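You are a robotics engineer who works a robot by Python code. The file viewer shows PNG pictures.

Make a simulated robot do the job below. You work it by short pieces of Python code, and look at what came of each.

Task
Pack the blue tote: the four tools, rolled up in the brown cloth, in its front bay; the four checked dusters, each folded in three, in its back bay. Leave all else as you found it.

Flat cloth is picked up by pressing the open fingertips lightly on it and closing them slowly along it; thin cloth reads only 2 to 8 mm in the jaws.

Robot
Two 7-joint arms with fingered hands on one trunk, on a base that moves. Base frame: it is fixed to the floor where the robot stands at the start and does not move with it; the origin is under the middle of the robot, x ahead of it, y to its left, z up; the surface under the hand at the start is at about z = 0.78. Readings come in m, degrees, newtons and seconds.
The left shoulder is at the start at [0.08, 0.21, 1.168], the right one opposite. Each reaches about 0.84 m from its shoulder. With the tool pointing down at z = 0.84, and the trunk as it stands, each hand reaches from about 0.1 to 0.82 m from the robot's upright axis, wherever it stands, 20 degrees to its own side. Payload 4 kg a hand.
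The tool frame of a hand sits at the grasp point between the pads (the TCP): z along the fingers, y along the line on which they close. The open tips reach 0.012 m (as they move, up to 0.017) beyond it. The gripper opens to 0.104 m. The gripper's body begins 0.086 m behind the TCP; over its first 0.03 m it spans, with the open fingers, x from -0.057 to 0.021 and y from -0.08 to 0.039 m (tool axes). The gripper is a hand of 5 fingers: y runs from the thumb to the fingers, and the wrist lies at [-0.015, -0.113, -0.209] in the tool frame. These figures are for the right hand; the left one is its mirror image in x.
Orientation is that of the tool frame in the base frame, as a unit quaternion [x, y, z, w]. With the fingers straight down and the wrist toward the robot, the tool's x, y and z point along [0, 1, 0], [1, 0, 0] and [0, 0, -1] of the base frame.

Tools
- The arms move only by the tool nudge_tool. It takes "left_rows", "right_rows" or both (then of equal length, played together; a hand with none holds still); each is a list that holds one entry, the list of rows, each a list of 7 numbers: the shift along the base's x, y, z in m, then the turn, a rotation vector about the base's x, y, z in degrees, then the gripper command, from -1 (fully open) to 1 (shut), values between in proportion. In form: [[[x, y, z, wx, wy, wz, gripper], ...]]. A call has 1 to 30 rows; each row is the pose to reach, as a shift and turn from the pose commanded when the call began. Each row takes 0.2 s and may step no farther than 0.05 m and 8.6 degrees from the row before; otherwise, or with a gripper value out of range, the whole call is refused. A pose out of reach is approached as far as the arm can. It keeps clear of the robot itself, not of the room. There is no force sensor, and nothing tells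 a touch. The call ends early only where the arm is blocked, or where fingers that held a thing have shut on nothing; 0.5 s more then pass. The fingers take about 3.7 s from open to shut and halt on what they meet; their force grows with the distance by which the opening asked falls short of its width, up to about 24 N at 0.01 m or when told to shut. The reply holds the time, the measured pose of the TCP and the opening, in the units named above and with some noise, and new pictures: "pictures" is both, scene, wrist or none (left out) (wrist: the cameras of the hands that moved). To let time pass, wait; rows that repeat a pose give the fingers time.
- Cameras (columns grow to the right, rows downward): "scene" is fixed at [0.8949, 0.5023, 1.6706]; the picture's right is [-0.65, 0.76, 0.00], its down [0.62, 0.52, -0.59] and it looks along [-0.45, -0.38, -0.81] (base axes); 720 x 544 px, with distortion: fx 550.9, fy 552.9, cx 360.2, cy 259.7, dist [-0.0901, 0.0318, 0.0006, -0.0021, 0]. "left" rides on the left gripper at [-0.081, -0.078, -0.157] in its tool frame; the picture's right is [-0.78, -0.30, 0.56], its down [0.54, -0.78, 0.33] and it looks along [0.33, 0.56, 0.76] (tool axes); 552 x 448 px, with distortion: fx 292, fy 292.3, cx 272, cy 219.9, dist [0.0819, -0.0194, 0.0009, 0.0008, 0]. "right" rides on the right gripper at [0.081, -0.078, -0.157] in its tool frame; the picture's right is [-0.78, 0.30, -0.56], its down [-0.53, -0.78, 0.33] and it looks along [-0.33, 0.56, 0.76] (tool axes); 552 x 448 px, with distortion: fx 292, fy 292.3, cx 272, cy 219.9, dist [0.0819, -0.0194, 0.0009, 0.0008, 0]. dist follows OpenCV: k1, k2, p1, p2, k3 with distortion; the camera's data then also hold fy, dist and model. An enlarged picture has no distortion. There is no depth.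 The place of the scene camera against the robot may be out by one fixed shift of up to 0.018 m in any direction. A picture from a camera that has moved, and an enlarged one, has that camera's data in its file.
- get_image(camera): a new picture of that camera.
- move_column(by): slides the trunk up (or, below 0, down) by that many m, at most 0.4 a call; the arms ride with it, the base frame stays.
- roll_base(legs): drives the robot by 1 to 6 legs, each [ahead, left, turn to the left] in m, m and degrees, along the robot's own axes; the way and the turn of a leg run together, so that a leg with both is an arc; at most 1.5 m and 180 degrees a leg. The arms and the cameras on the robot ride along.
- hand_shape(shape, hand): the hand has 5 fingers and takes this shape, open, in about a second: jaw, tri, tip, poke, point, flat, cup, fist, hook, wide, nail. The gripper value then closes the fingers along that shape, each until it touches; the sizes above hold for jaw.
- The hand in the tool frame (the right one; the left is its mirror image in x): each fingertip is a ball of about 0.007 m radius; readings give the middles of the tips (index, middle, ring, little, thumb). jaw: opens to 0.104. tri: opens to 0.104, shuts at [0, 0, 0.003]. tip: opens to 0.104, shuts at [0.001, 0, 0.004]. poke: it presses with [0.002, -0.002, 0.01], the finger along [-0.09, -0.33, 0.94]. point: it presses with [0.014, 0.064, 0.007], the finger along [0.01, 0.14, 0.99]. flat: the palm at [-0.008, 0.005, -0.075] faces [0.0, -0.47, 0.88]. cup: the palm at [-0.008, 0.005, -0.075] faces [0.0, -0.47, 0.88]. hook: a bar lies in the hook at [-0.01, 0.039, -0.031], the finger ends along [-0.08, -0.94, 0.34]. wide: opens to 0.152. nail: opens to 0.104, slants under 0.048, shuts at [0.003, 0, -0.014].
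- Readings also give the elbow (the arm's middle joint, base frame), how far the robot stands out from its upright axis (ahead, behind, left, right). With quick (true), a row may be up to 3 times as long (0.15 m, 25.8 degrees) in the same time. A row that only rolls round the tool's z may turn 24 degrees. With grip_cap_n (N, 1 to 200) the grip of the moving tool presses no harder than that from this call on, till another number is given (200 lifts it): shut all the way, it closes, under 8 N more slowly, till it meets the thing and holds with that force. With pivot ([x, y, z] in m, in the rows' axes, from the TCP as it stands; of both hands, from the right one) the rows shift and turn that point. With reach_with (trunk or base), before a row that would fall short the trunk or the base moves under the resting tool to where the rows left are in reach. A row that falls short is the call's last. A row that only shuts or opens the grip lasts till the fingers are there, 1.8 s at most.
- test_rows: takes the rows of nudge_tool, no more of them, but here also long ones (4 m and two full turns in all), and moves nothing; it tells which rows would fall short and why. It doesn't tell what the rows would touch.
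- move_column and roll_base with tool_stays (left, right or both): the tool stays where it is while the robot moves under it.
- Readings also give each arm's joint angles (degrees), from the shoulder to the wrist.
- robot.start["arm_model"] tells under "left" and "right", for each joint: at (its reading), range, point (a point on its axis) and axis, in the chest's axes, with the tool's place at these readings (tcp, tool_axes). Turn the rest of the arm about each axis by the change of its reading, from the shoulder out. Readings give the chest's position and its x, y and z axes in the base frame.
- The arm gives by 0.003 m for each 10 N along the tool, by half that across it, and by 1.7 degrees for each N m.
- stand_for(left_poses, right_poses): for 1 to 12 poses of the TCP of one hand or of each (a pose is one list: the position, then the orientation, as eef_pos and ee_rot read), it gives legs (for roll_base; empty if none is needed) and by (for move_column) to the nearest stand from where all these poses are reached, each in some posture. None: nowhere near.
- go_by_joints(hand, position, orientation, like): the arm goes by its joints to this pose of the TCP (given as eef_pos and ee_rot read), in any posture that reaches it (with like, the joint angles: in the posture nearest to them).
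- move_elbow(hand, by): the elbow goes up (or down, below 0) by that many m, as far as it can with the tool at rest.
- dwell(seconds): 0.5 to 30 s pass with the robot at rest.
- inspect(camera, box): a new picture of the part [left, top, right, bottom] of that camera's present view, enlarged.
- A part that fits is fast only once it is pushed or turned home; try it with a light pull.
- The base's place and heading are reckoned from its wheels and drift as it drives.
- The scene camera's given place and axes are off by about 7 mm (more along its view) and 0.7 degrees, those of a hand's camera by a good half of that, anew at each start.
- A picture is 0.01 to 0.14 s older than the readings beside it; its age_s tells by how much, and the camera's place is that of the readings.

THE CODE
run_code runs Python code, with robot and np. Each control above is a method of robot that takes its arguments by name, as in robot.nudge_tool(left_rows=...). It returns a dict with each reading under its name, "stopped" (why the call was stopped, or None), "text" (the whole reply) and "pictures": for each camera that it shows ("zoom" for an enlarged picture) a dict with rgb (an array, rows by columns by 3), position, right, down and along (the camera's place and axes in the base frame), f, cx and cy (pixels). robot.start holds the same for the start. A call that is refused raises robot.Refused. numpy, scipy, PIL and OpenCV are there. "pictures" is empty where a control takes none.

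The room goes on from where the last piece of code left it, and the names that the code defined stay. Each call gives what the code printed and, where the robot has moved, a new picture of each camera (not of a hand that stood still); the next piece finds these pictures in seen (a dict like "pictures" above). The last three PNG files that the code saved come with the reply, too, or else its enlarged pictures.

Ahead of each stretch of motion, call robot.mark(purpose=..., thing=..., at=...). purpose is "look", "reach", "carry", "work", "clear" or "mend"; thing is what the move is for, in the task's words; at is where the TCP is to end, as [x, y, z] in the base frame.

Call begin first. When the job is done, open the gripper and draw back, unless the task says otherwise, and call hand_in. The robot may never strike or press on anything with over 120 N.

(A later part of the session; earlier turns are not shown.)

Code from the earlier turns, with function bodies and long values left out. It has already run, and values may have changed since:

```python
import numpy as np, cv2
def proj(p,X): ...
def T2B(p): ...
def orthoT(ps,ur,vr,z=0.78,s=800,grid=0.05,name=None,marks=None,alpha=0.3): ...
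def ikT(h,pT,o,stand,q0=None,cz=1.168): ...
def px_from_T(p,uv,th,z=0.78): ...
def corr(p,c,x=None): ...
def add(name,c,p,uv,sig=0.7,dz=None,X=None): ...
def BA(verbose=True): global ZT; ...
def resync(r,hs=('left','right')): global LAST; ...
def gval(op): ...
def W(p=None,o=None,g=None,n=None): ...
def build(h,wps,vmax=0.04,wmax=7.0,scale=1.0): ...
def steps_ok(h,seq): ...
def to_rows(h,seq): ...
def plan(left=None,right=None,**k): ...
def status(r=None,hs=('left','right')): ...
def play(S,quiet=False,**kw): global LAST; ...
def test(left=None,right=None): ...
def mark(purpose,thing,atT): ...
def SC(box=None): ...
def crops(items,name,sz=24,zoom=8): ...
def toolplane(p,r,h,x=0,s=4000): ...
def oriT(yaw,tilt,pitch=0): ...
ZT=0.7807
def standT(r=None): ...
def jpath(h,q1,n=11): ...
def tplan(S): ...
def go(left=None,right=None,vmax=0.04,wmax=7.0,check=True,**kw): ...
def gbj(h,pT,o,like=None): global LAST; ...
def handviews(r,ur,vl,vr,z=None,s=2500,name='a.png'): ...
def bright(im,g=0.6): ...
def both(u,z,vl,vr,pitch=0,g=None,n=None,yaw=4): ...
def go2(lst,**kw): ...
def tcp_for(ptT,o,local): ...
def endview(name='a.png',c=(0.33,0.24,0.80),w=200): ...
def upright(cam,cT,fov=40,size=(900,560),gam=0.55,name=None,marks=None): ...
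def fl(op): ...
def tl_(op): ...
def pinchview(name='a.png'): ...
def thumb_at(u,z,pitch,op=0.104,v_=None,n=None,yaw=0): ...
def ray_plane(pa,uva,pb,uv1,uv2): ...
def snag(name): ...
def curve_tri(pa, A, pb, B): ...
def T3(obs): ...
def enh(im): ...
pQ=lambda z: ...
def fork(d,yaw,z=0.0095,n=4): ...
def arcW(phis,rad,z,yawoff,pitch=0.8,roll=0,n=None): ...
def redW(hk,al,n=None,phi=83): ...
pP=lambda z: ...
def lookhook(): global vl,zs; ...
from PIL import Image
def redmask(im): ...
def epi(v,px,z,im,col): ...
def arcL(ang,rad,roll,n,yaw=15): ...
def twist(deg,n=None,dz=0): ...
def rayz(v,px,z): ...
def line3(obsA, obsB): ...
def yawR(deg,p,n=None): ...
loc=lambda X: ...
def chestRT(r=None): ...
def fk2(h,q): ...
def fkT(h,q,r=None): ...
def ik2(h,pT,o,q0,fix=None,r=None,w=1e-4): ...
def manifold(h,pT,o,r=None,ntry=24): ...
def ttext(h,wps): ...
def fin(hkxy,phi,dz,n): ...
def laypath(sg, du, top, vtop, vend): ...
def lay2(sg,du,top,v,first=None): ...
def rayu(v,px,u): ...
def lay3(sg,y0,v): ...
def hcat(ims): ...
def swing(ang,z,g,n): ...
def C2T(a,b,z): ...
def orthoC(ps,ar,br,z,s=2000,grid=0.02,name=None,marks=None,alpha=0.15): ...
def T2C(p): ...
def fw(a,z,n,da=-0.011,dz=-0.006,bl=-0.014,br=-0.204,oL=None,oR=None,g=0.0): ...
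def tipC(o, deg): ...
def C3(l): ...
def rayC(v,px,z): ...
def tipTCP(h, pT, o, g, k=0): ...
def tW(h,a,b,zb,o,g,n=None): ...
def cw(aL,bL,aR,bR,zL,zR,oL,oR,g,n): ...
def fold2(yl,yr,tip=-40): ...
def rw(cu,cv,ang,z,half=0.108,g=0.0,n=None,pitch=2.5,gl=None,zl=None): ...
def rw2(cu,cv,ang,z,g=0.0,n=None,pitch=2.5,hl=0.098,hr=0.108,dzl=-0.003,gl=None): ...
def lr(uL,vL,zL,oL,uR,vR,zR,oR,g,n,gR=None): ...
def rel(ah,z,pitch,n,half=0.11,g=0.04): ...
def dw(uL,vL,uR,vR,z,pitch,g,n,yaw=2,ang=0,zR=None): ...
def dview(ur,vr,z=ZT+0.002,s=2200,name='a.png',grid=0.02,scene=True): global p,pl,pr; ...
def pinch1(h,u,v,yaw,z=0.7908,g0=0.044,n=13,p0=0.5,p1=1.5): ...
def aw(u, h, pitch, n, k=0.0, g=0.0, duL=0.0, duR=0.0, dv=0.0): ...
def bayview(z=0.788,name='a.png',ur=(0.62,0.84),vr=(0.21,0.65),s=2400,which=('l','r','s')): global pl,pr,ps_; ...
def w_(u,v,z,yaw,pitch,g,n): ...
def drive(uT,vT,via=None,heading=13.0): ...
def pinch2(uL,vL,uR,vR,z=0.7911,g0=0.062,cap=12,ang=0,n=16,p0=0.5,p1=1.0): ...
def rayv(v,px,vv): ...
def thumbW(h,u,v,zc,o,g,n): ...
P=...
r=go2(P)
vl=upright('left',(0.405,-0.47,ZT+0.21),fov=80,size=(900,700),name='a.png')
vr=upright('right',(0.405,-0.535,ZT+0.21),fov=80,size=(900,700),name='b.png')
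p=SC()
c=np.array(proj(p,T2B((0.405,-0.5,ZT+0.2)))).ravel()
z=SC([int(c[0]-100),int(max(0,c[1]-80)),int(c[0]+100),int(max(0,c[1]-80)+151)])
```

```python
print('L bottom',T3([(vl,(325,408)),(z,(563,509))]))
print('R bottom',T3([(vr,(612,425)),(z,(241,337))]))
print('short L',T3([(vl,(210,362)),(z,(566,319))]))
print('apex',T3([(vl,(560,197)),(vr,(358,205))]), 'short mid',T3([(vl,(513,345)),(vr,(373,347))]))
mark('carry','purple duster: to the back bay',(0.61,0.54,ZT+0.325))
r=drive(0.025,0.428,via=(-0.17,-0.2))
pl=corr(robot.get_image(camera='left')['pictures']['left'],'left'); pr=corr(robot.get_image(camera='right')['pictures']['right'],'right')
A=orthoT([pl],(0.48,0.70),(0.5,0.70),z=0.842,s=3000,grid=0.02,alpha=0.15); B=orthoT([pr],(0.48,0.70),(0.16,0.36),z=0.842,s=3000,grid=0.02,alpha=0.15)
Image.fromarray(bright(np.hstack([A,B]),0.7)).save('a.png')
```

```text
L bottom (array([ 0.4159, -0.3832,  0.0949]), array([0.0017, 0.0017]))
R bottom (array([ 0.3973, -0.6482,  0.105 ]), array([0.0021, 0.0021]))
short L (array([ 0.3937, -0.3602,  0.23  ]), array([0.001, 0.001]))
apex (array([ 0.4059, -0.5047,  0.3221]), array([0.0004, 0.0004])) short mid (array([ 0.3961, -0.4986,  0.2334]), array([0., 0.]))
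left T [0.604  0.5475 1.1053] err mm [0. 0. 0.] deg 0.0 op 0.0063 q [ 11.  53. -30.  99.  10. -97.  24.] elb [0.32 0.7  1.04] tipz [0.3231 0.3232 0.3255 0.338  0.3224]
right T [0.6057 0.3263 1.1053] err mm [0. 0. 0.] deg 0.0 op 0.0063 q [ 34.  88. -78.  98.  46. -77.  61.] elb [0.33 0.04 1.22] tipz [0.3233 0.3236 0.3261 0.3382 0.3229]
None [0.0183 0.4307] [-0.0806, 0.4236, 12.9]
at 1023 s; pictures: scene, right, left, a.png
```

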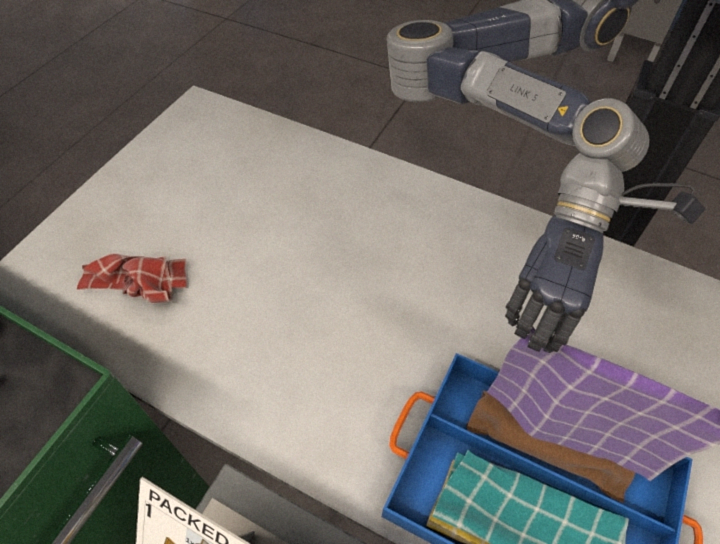

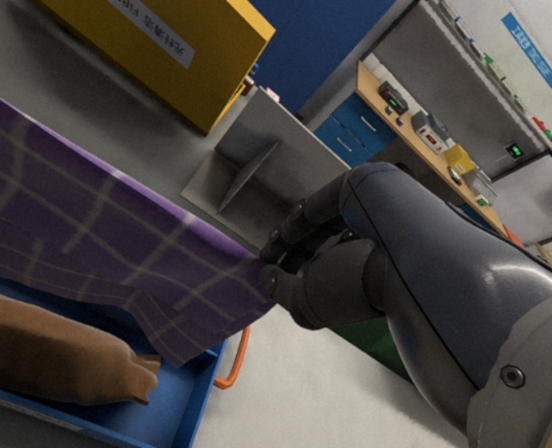

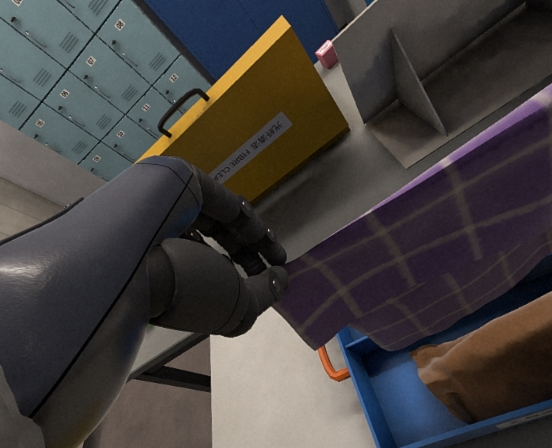

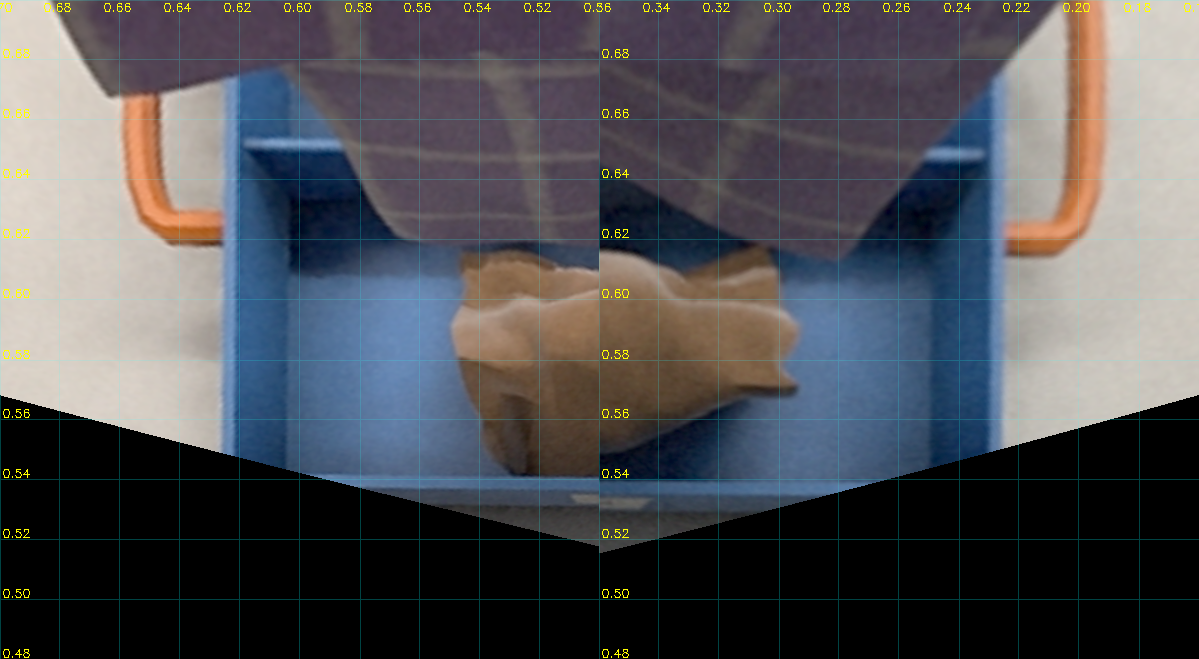

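```python
DV=dict(vL=0.5395,vR=0.3185,dL=-0.006,dR=0.002,zf=0.805)
P=[aw(0.648,0.298,14,4),aw(0.668,0.280,14,4),aw(0.672,0.240,14,5),aw(0.680,0.225,14,2),aw(0.698,0.210,14,3),aw(0.716,0.194,15,2)]
Q1=[aw(0.786,0.126,19,8)]
Q2=[aw(0.791,0.108,19,3),aw(0.782,0.096,17,2,k=0.05),aw(0.734,0.056,6,6,k=0.4),aw(0.690,0.028,-4,5,k=0.85),aw(0.681,0.022,-8,3,k=1)]
print(ttext('left',[a for a,b in P+Q1+Q2]),ttext('right',[b for a,b in P+Q1+Q2]))
mark('work','purple duster: lay the first third',Q1[-1][0]['p'])
r=go2(P)
vl=upright('left',(0.70,0.47,ZT+0.06),fov=70,size=(900,600),name='a.png')
vr=upright('right',(0.70,0.39,ZT+0.06),fov=70,size=(900,600),name='b.png')
```

```text
(47, 'every row is in reach') (47, 'every row is in reach')
left T [0.7166 0.5407 1.0042] err mm [ 0.6  1.2 -0.8] deg 0.3 op 0.0063 q [  8.  51. -31.  72.   6. -67.  23.] elb [0.31 0.68 1.03] tipz [0.2223 0.2224 0.2245 0.237  0.2211]
right T [0.7165 0.3198 0.9976] err mm [0.5 1.3 0.6] deg 0.2 op 0.0063 q [ 26.  77. -85.  71.  35. -54.  56.] elb [0.35 0.08 1.17] tipz [0.2159 0.2162 0.2186 0.2307 0.2151]
at 1028 s; pictures: scene, right, left, a.png, b.png
```

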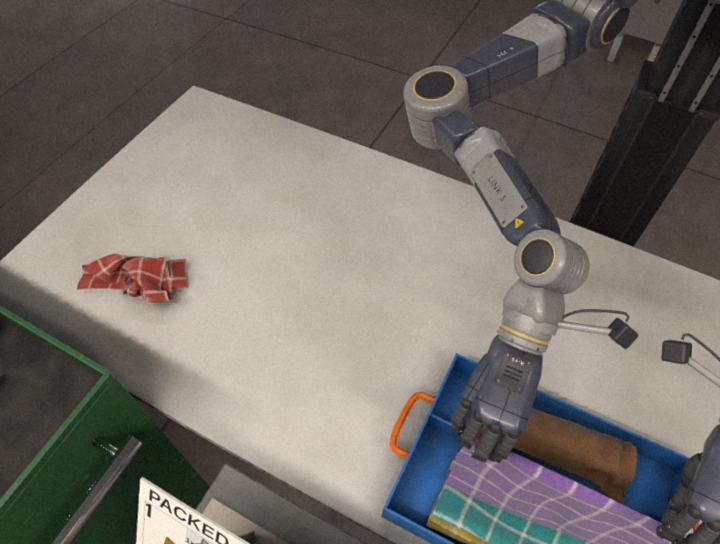

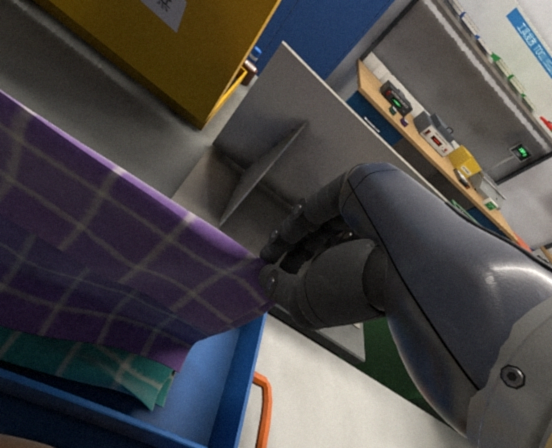

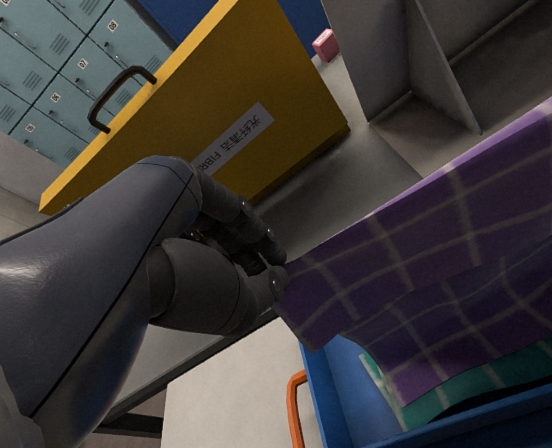

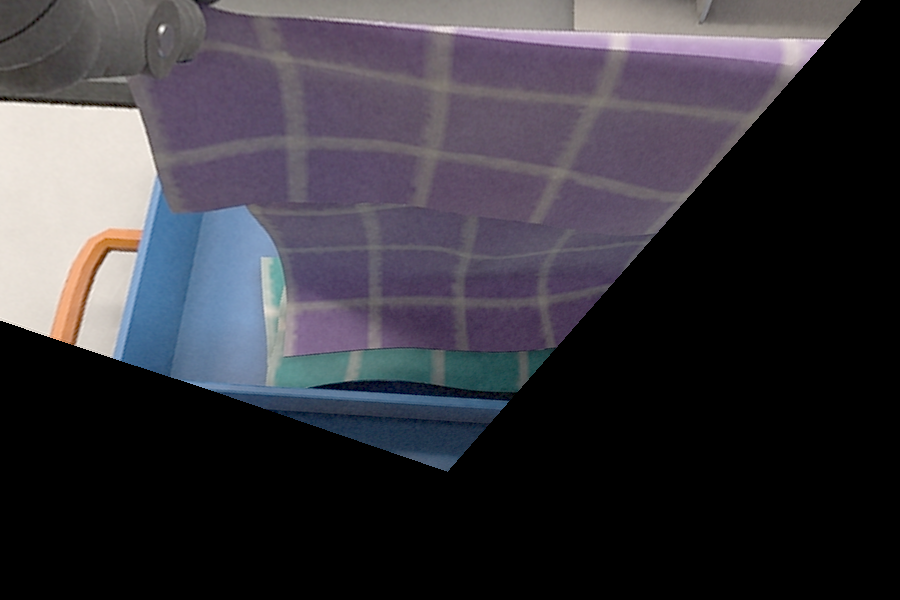

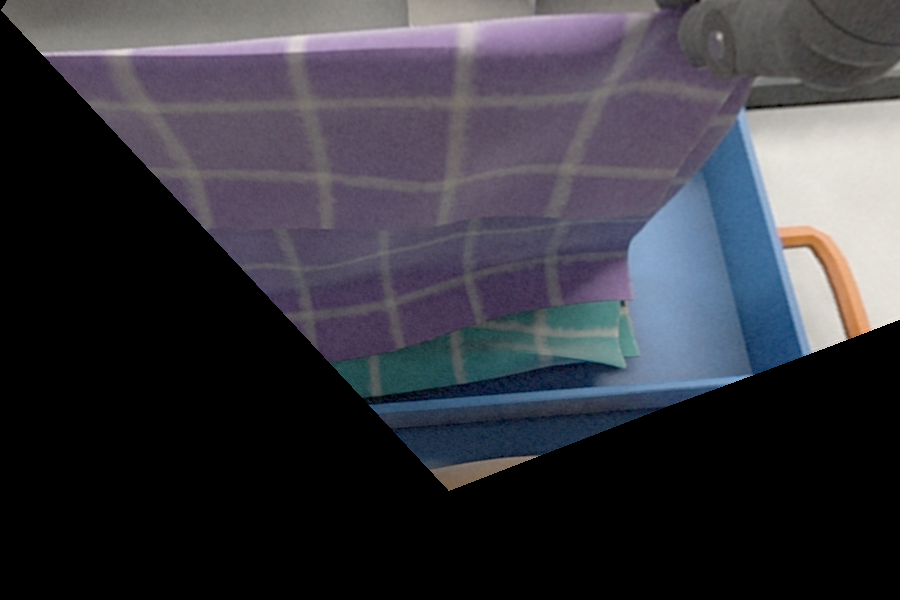

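```python
for v_,px in ((vl,(285,356)),(vl,(380,348)),(vl,(465,351)),(vl,(550,349)),(vr,(340,360)),(vr,(400,348)),(vr,(480,323)),(vr,(555,305)),(vr,(632,299))): print(np.round(rayz(v_,px,0.806),4))
print(T3([(vl,(548,301)),(vr,(305,316))]), T3([(vl,(524,375)),(vr,(375,380))]))
```

```text
[0.6767 0.5548 0.806 ]
[0.6835 0.5058 0.806 ]
[0.6842 0.4614 0.806 ]
[0.6876 0.4171 0.806 ]
[0.6844 0.4489 0.806 ]
[0.6883 0.4173 0.806 ]
[0.6984 0.3741 0.806 ]
[0.7051 0.3329 0.806 ]
[0.705 0.291 0.806]
(array([0.6631, 0.4382, 0.1635]), array([0.0025, 0.0025])) (array([0.6719, 0.4308, 0.0285]), array([0.0004, 0.0004]))
at 1028 s; pictures: none, as the robot has not moved
```

```python
mark('mend','purple duster: set its edge down square',(0.714,0.5395,1.005))
a0=[aw(0.694,0.216,14,3),aw(0.674,0.244,14,4,duR=-0.010)]
DV['dR']=0.006
P=a0+[aw(0.672,0.240,14,3,duR=-0.014),aw(0.678,0.226,14,3,duR=-0.016),aw(0.696,0.210,14,3,duR=-0.015),aw(0.714,0.194,15,2,duR=-0.012)]
r=go2(P)
vl=upright('left',(0.70,0.47,ZT+0.06),fov=70,size=(900,600),name='a.png')
vr=upright('right',(0.70,0.39,ZT+0.06),fov=70,size=(900,600),name='b.png')
bayview(z=0.806,s=2000,name='c.png',which=('l','r'))
```

```text
left T [0.7143 0.5406 1.0046] err mm [ 0.3  1.1 -0.4] deg 0.3 op 0.0063 q [  8.  50. -31.  72.   7. -67.  23.] elb [0.31 0.68 1.03] tipz [0.2227 0.2228 0.2248 0.2373 0.2216]
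right T [0.7023 0.3196 0.9936] err mm [0.3 1.1 0.6] deg 0.2 op 0.0063 q [ 27.  76. -86.  74.  33. -56.  58.] elb [0.34 0.07 1.16] tipz [0.2119 0.2122 0.2146 0.2267 0.2111]
at 1033 s; pictures: scene, right, a.png, b.png, c.png
```

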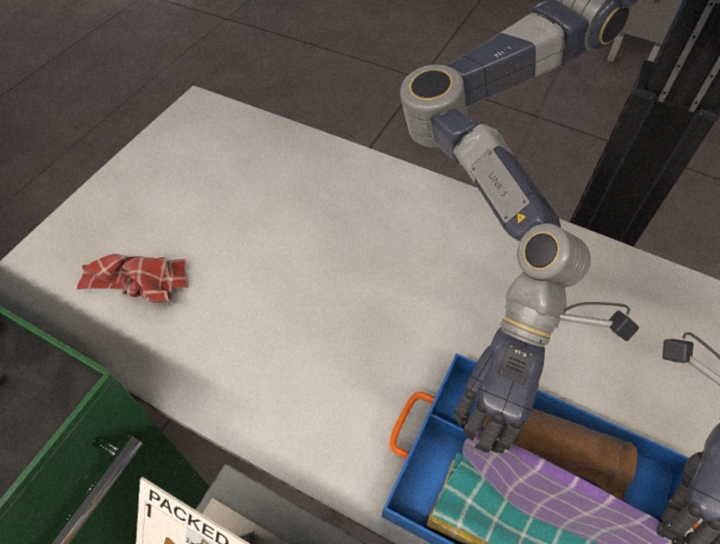

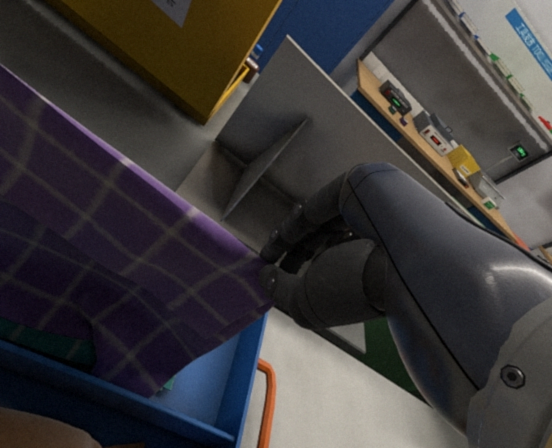

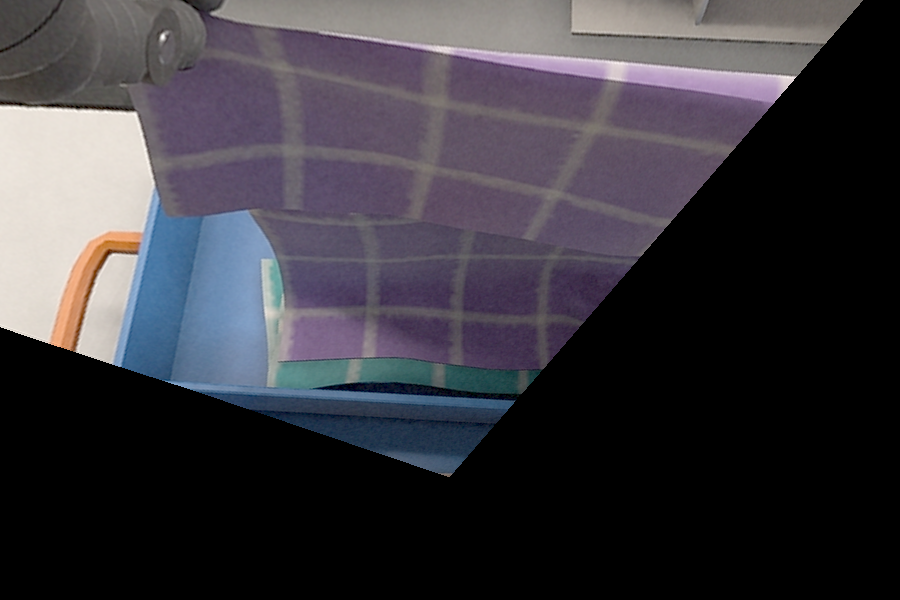

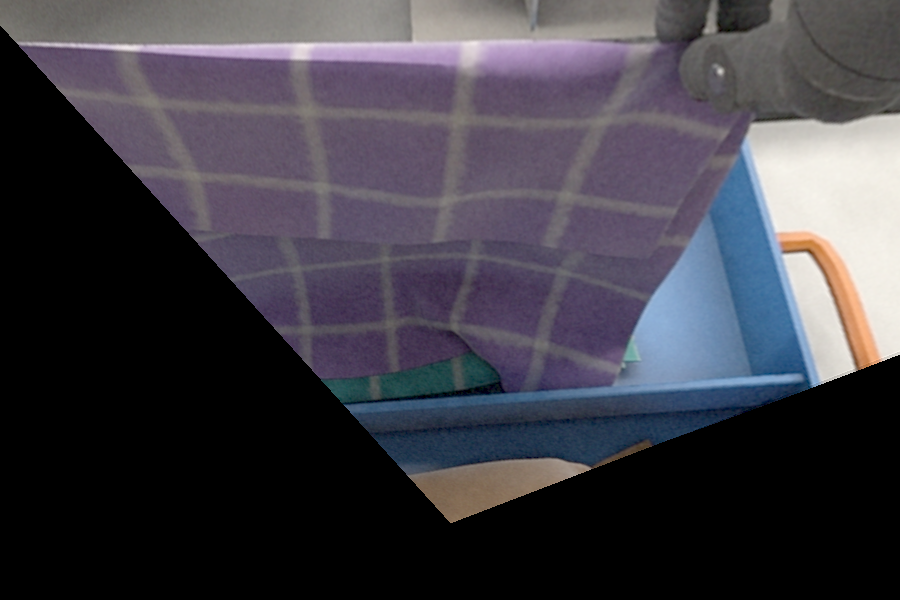

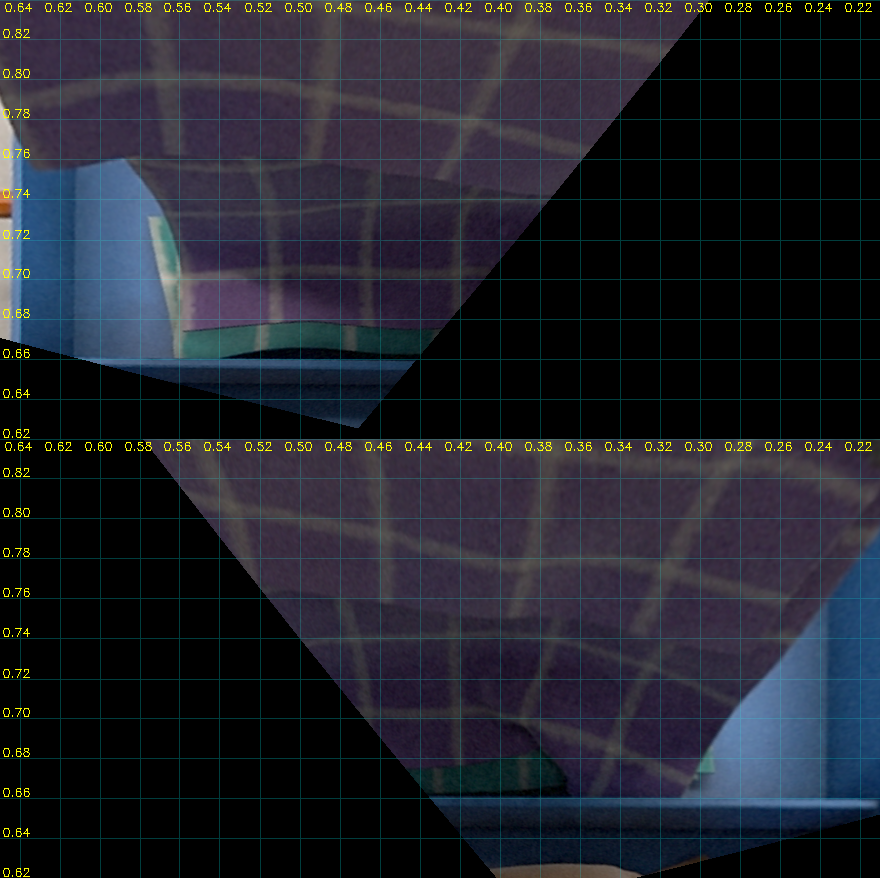

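```python
mark('work','purple duster: lay the first third',(0.786,0.5395,0.937))
DV['dR']=0.0
r=go2([aw(0.730,0.184,16,4,duR=0.012),aw(0.760,0.156,18,4,duR=0.014)])
vl=upright('left',(0.71,0.47,ZT+0.04),fov=70,size=(900,600),name='a.png')
vr=upright('right',(0.71,0.37,ZT+0.04),fov=70,size=(900,600),name='b.png')
bayview(z=0.806,s=2000,name='c.png')
```

```text
left T [0.7606 0.5403 0.966 ] err mm [ 0.6  0.8 -1. ] deg 0.1 op 0.0063 q [  6.  52. -31.  58.   5. -52.  24.] elb [0.32 0.67 1.04] tipz [0.1846 0.1847 0.1865 0.199  0.1828]
right T [0.774  0.3192 0.961 ] err mm [ 0.   0.7 -0. ] deg 0.1 op 0.0063 q [ 18.  74. -86.  52.  34. -41.  54.] elb [0.36 0.11 1.16] tipz [0.1799 0.1801 0.1822 0.1942 0.1784]
at 1036 s; pictures: scene, right, left, a.png, b.png, c.png
```

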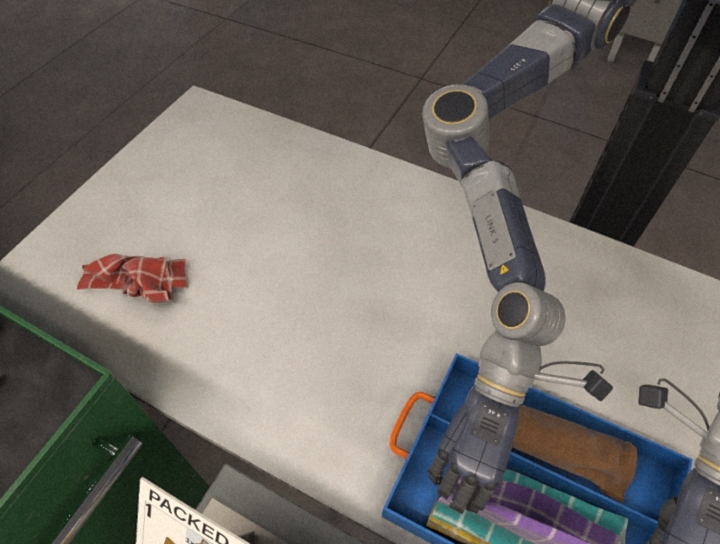

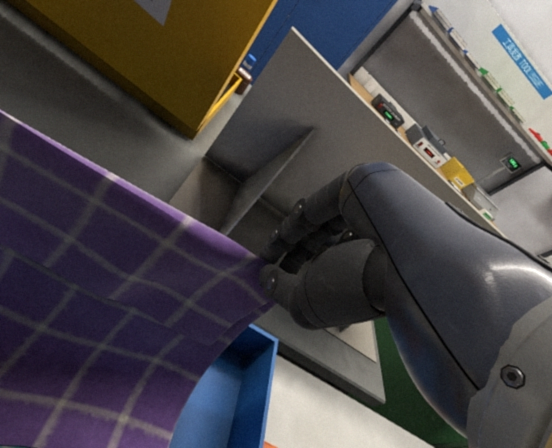

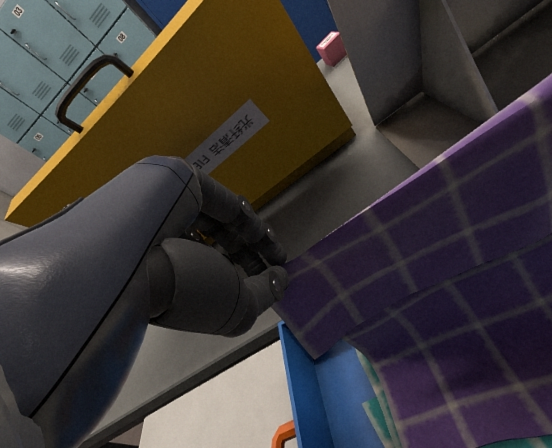

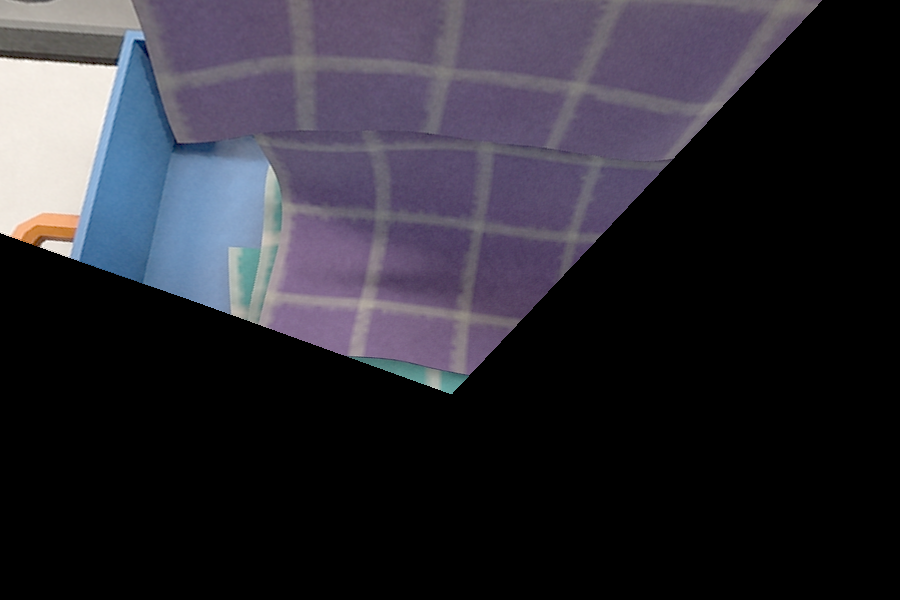

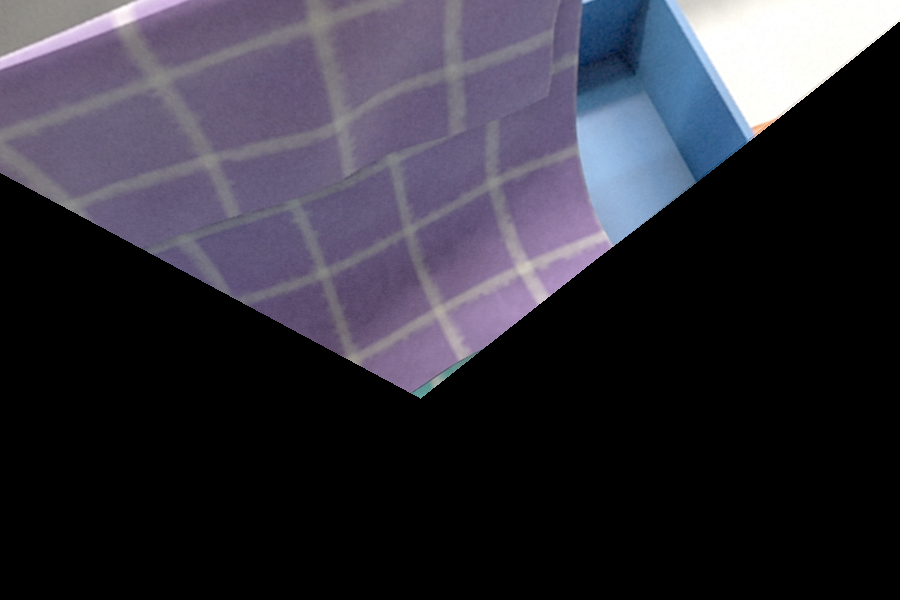

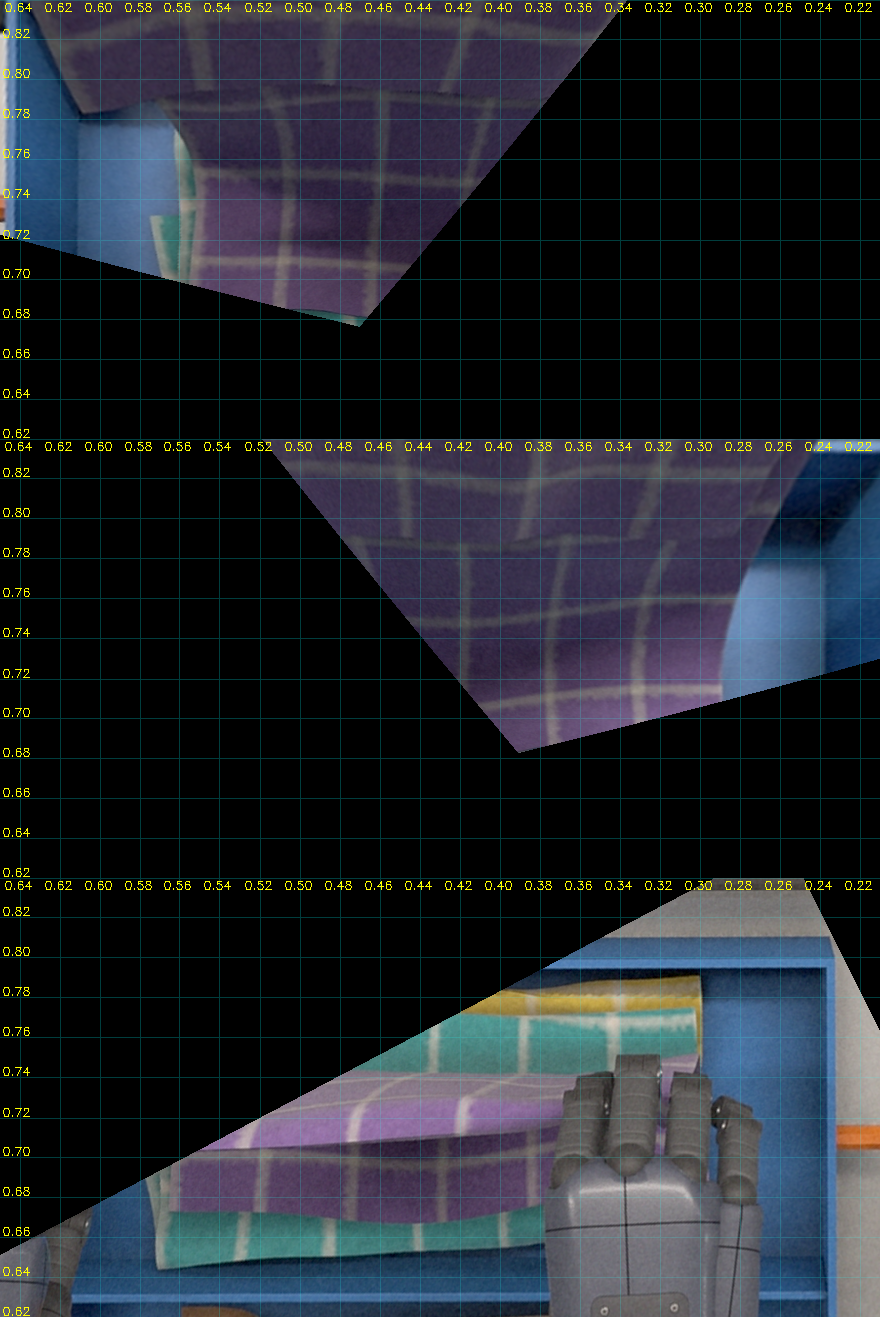

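```python
DV.update(vL=0.532,vR=0.311,dL=-0.004,dR=0.0)
Q2=[aw(0.790,0.126,20,4,duR=0.004),aw(0.796,0.109,21,3),aw(0.787,0.097,18,2,k=0.05),aw(0.740,0.058,7,6,k=0.4),aw(0.697,0.030,-3,5,k=0.85),aw(0.686,0.022,-6,3,k=1)]
print(ttext('left',[a for a,b in Q2]),ttext('right',[b for a,b in Q2]))
mark('work','purple duster: fold the other two thirds over',Q2[-1][0]['p'])
r=go2(Q2)
z=SC([420,380,680,544]); Image.fromarray(z['rgb']).save('c.png')
vl=upright('left',(0.72,0.46,ZT+0.03),fov=75,size=(900,600),name='a.png')
vr=upright('right',(0.72,0.38,ZT+0.03),fov=75,size=(900,600),name='b.png')
```

```text
(23, 'every row is in reach') (23, 'every row is in reach')
left T [0.6871 0.5332 0.8262] err mm [ 1.1  1.2 -0.8] deg 0.2 op 0.0059 q [  2.  49. -31.  45.  13. -60.  20.] elb [0.31 0.66 1.03] tipz [0.0407 0.0414 0.0451 0.057  0.0446]
right T [0.6905 0.3118 0.8278] err mm [0.5 0.8 0.8] deg 0.3 op 0.0063 q [ 15.  66. -86.  44.  51. -49.  37.] elb [0.35 0.13 1.12] tipz [0.0426 0.0431 0.0469 0.0586 0.0466]
at 1041 s; pictures: scene, right, left, c.png, a.png, b.png
```

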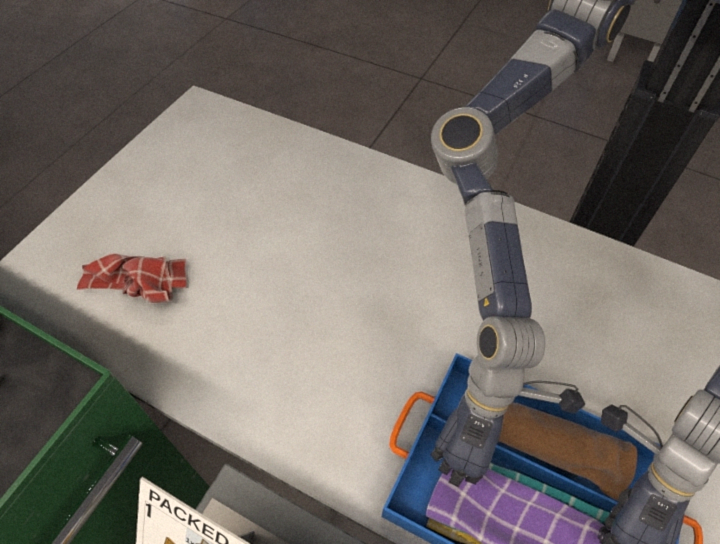

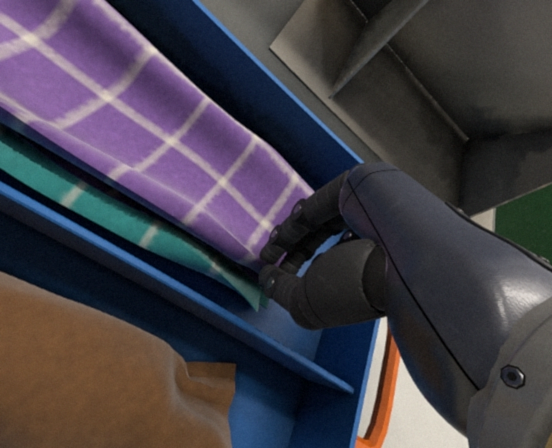

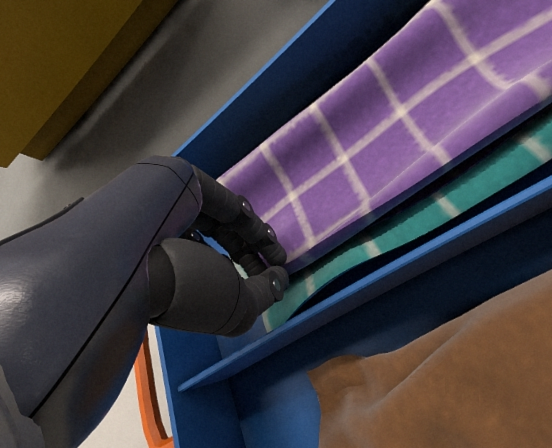

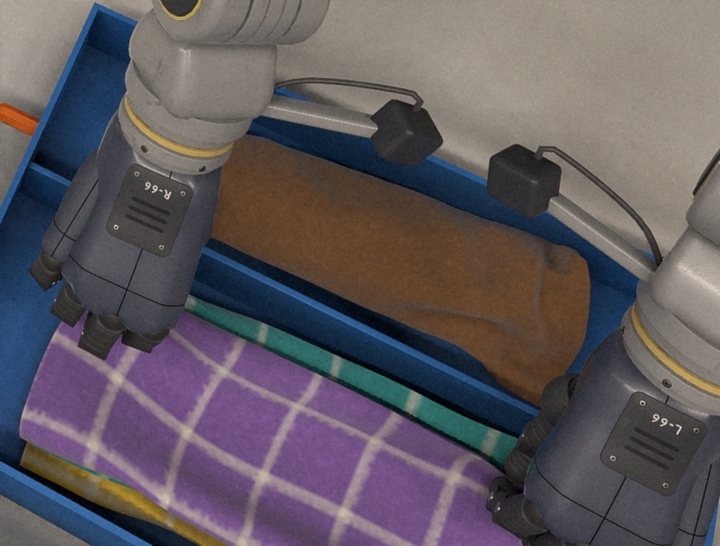

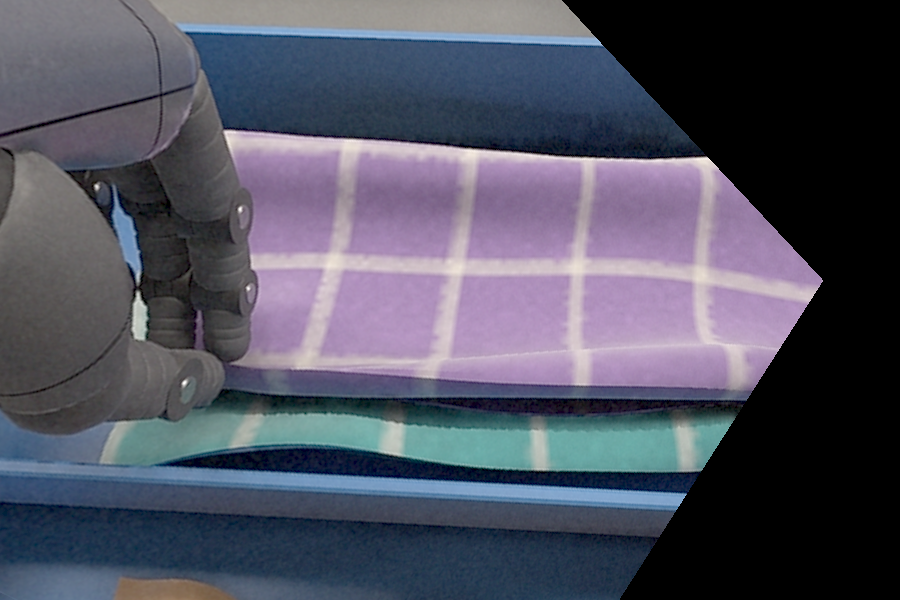

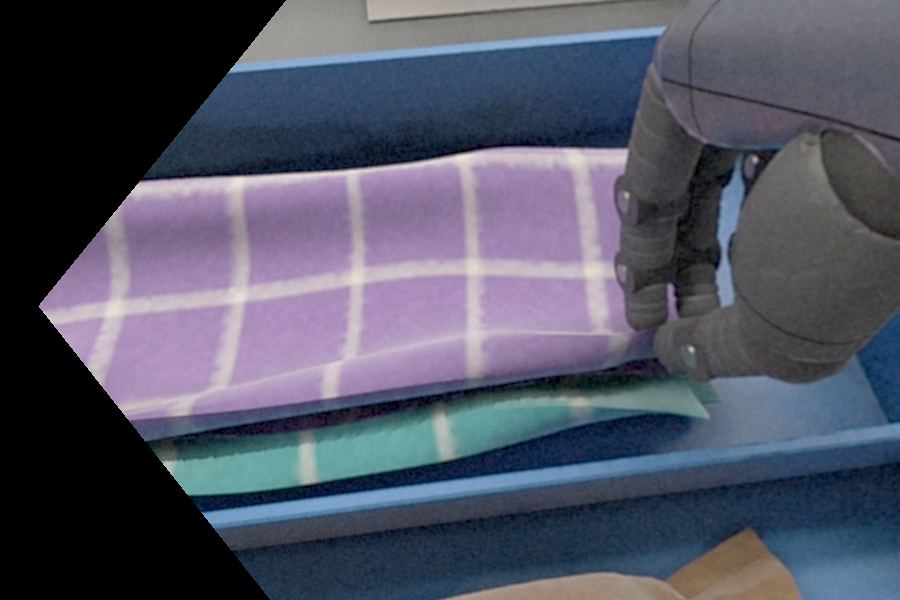

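```python
L_=[w_(0.689,0.531,0.828,-2,-6,0.020,4),w_(0.686,0.533,0.841,-2,-6,0.021,3),w_(0.678,0.536,0.865,-2,-2,0.024,3),w_(0.668,0.538,0.915,-2,4,0.034,4)]
R_=[w_(0.692,0.312,0.829,2,-6,0.020,4),w_(0.689,0.310,0.842,2,-6,0.021,3),w_(0.680,0.307,0.866,2,-2,0.024,3),w_(0.668,0.305,0.915,2,4,0.034,4)]
mark('clear','purple duster: let go',L_[-1]['p'])
r=go(left=L_,right=R_)
bayview(z=0.815,s=2000)
vl=upright('left',(0.73,0.46,ZT+0.03),fov=70,size=(900,600),name='b.png')
vr=upright('right',(0.73,0.38,ZT+0.03),fov=70,size=(900,600),name='c.png')
```

```text
left T [0.6685 0.539  0.9142] err mm [ 0.5  1.  -0.8] deg 0.3 op 0.034 q [  8.  43. -32.  71.   7. -70.  22.] elb [0.28 0.68 1.01] tipz [0.1314 0.1315 0.1347 0.148  0.1289]
right T [0.6672 0.305  0.9157] err mm [-0.8  0.   0.7] deg 0.5 op 0.0329 q [ 29.  71. -89.  72.  40. -56.  52.] elb [0.33 0.07 1.14] tipz [0.1323 0.1324 0.136  0.1489 0.1306]
at 1045 s; pictures: scene, right, left, a.png, b.png, c.png
```

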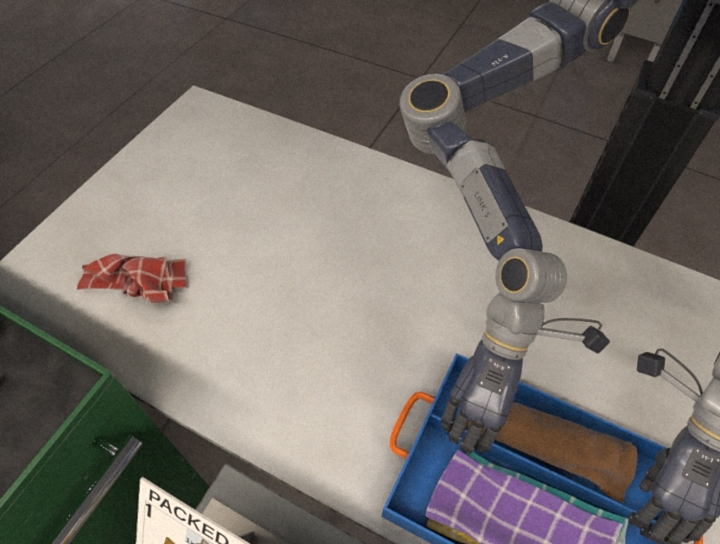

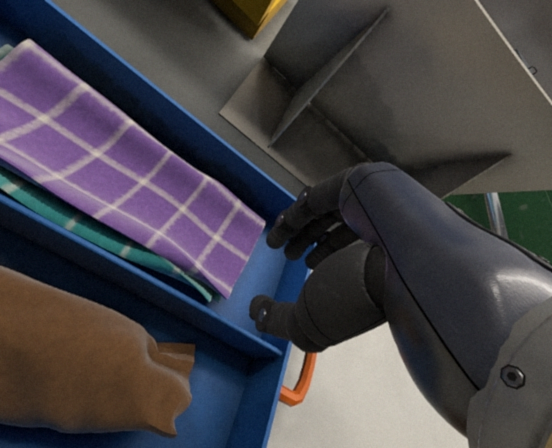

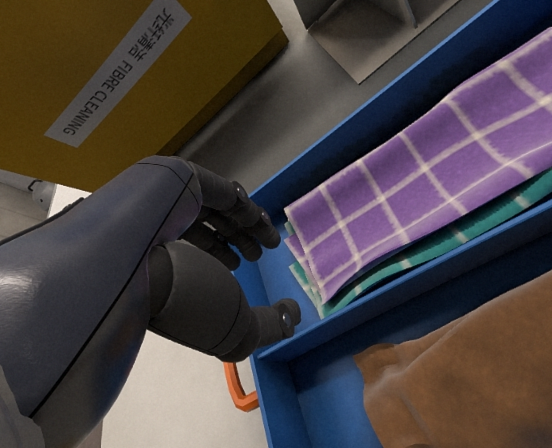

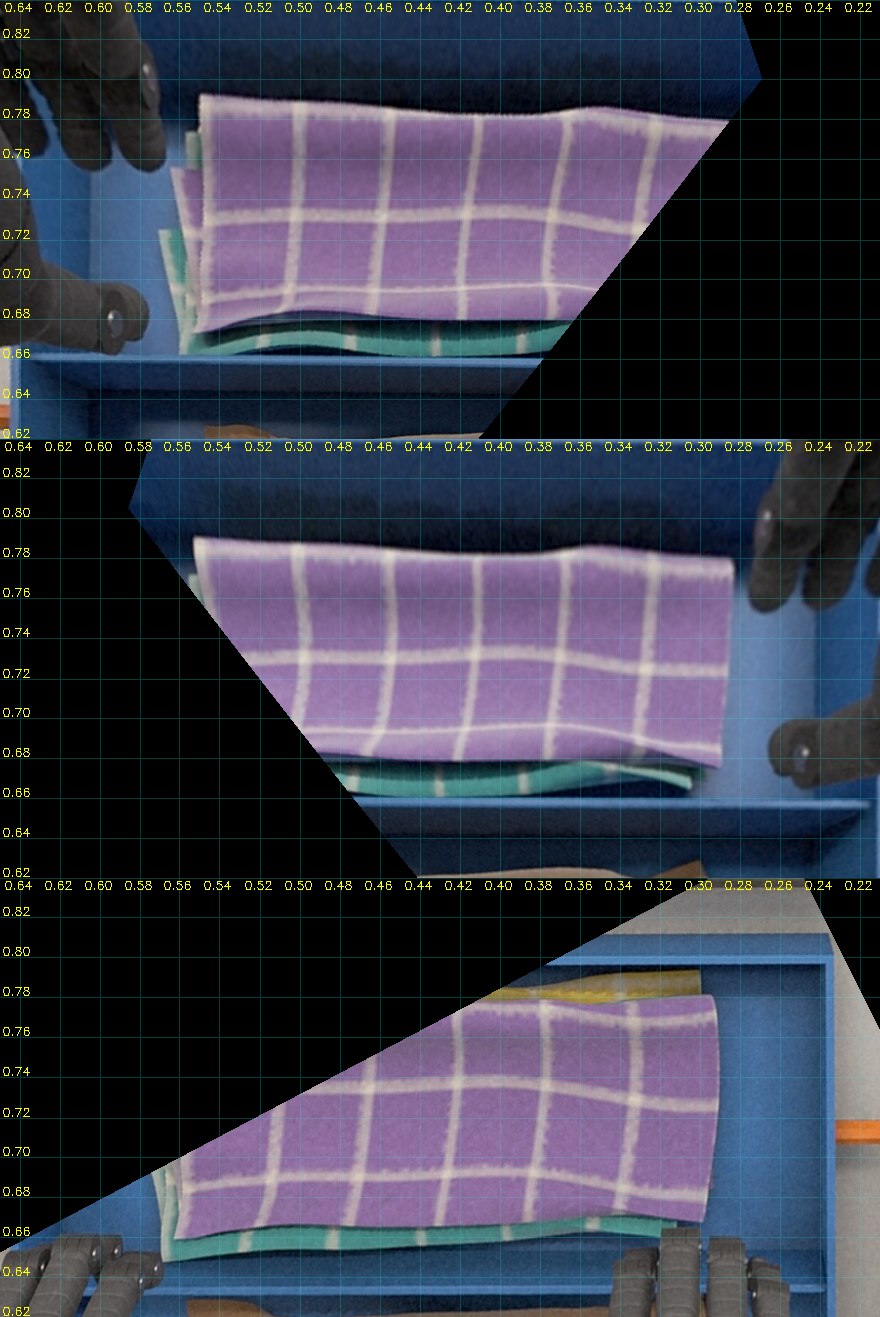

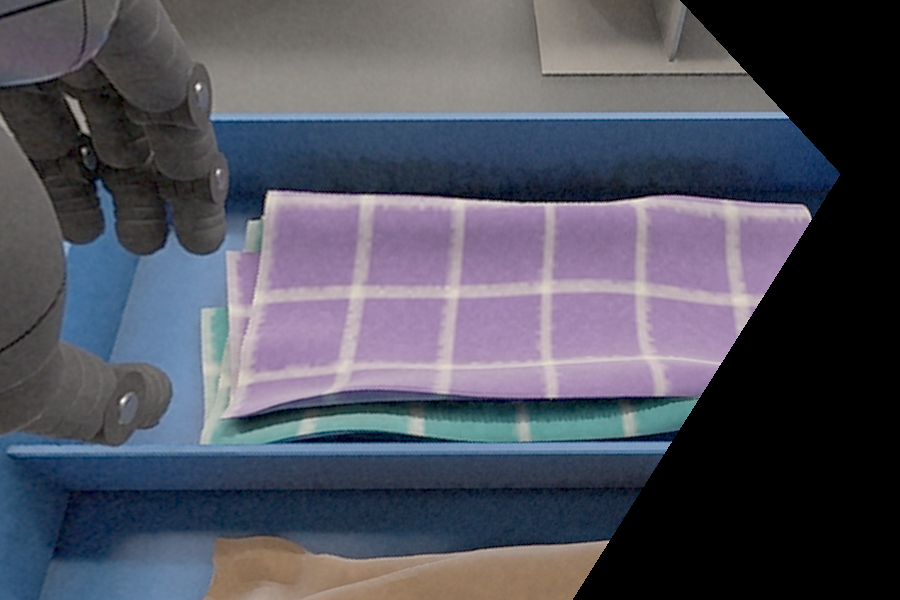

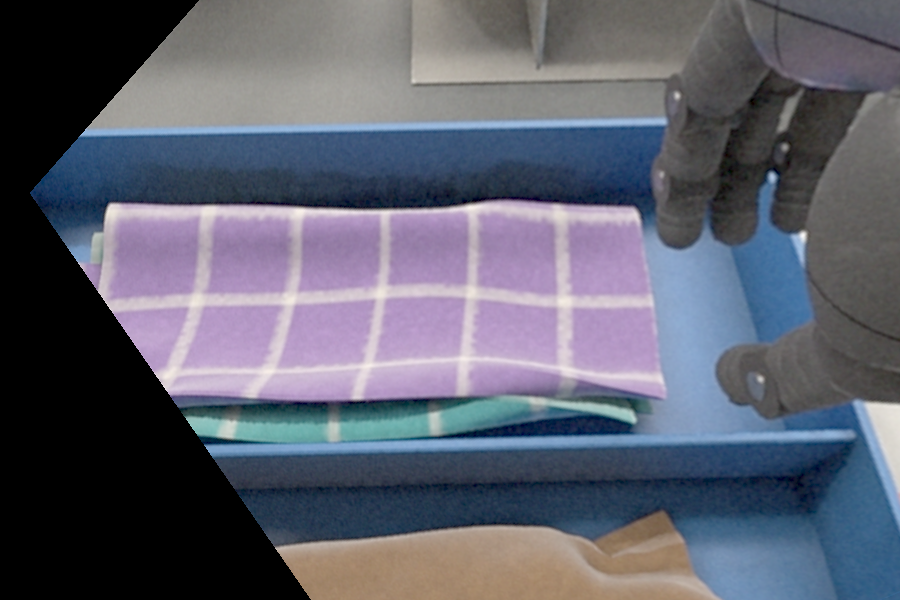

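```python
p=SC()
c=proj(p,T2B([[0.63,-0.40,ZT]]))[0]; print(c)
z=SC([int(c[0]-70),int(c[1]-55),int(c[0]+70),int(c[1]+55)])
Image.fromarray(p['rgb']).save('a.png'); Image.fromarray(bright(z['rgb'],0.8)).save('b.png')
orthoT([p,z],(0.48,0.80),(-0.58,-0.2),z=ZT+0.005,s=2400,grid=0.02,alpha=0.15,name='c.png');
```

```text
[137.2133 272.0317]
at 1045 s; pictures: a.png, b.png, c.png
```

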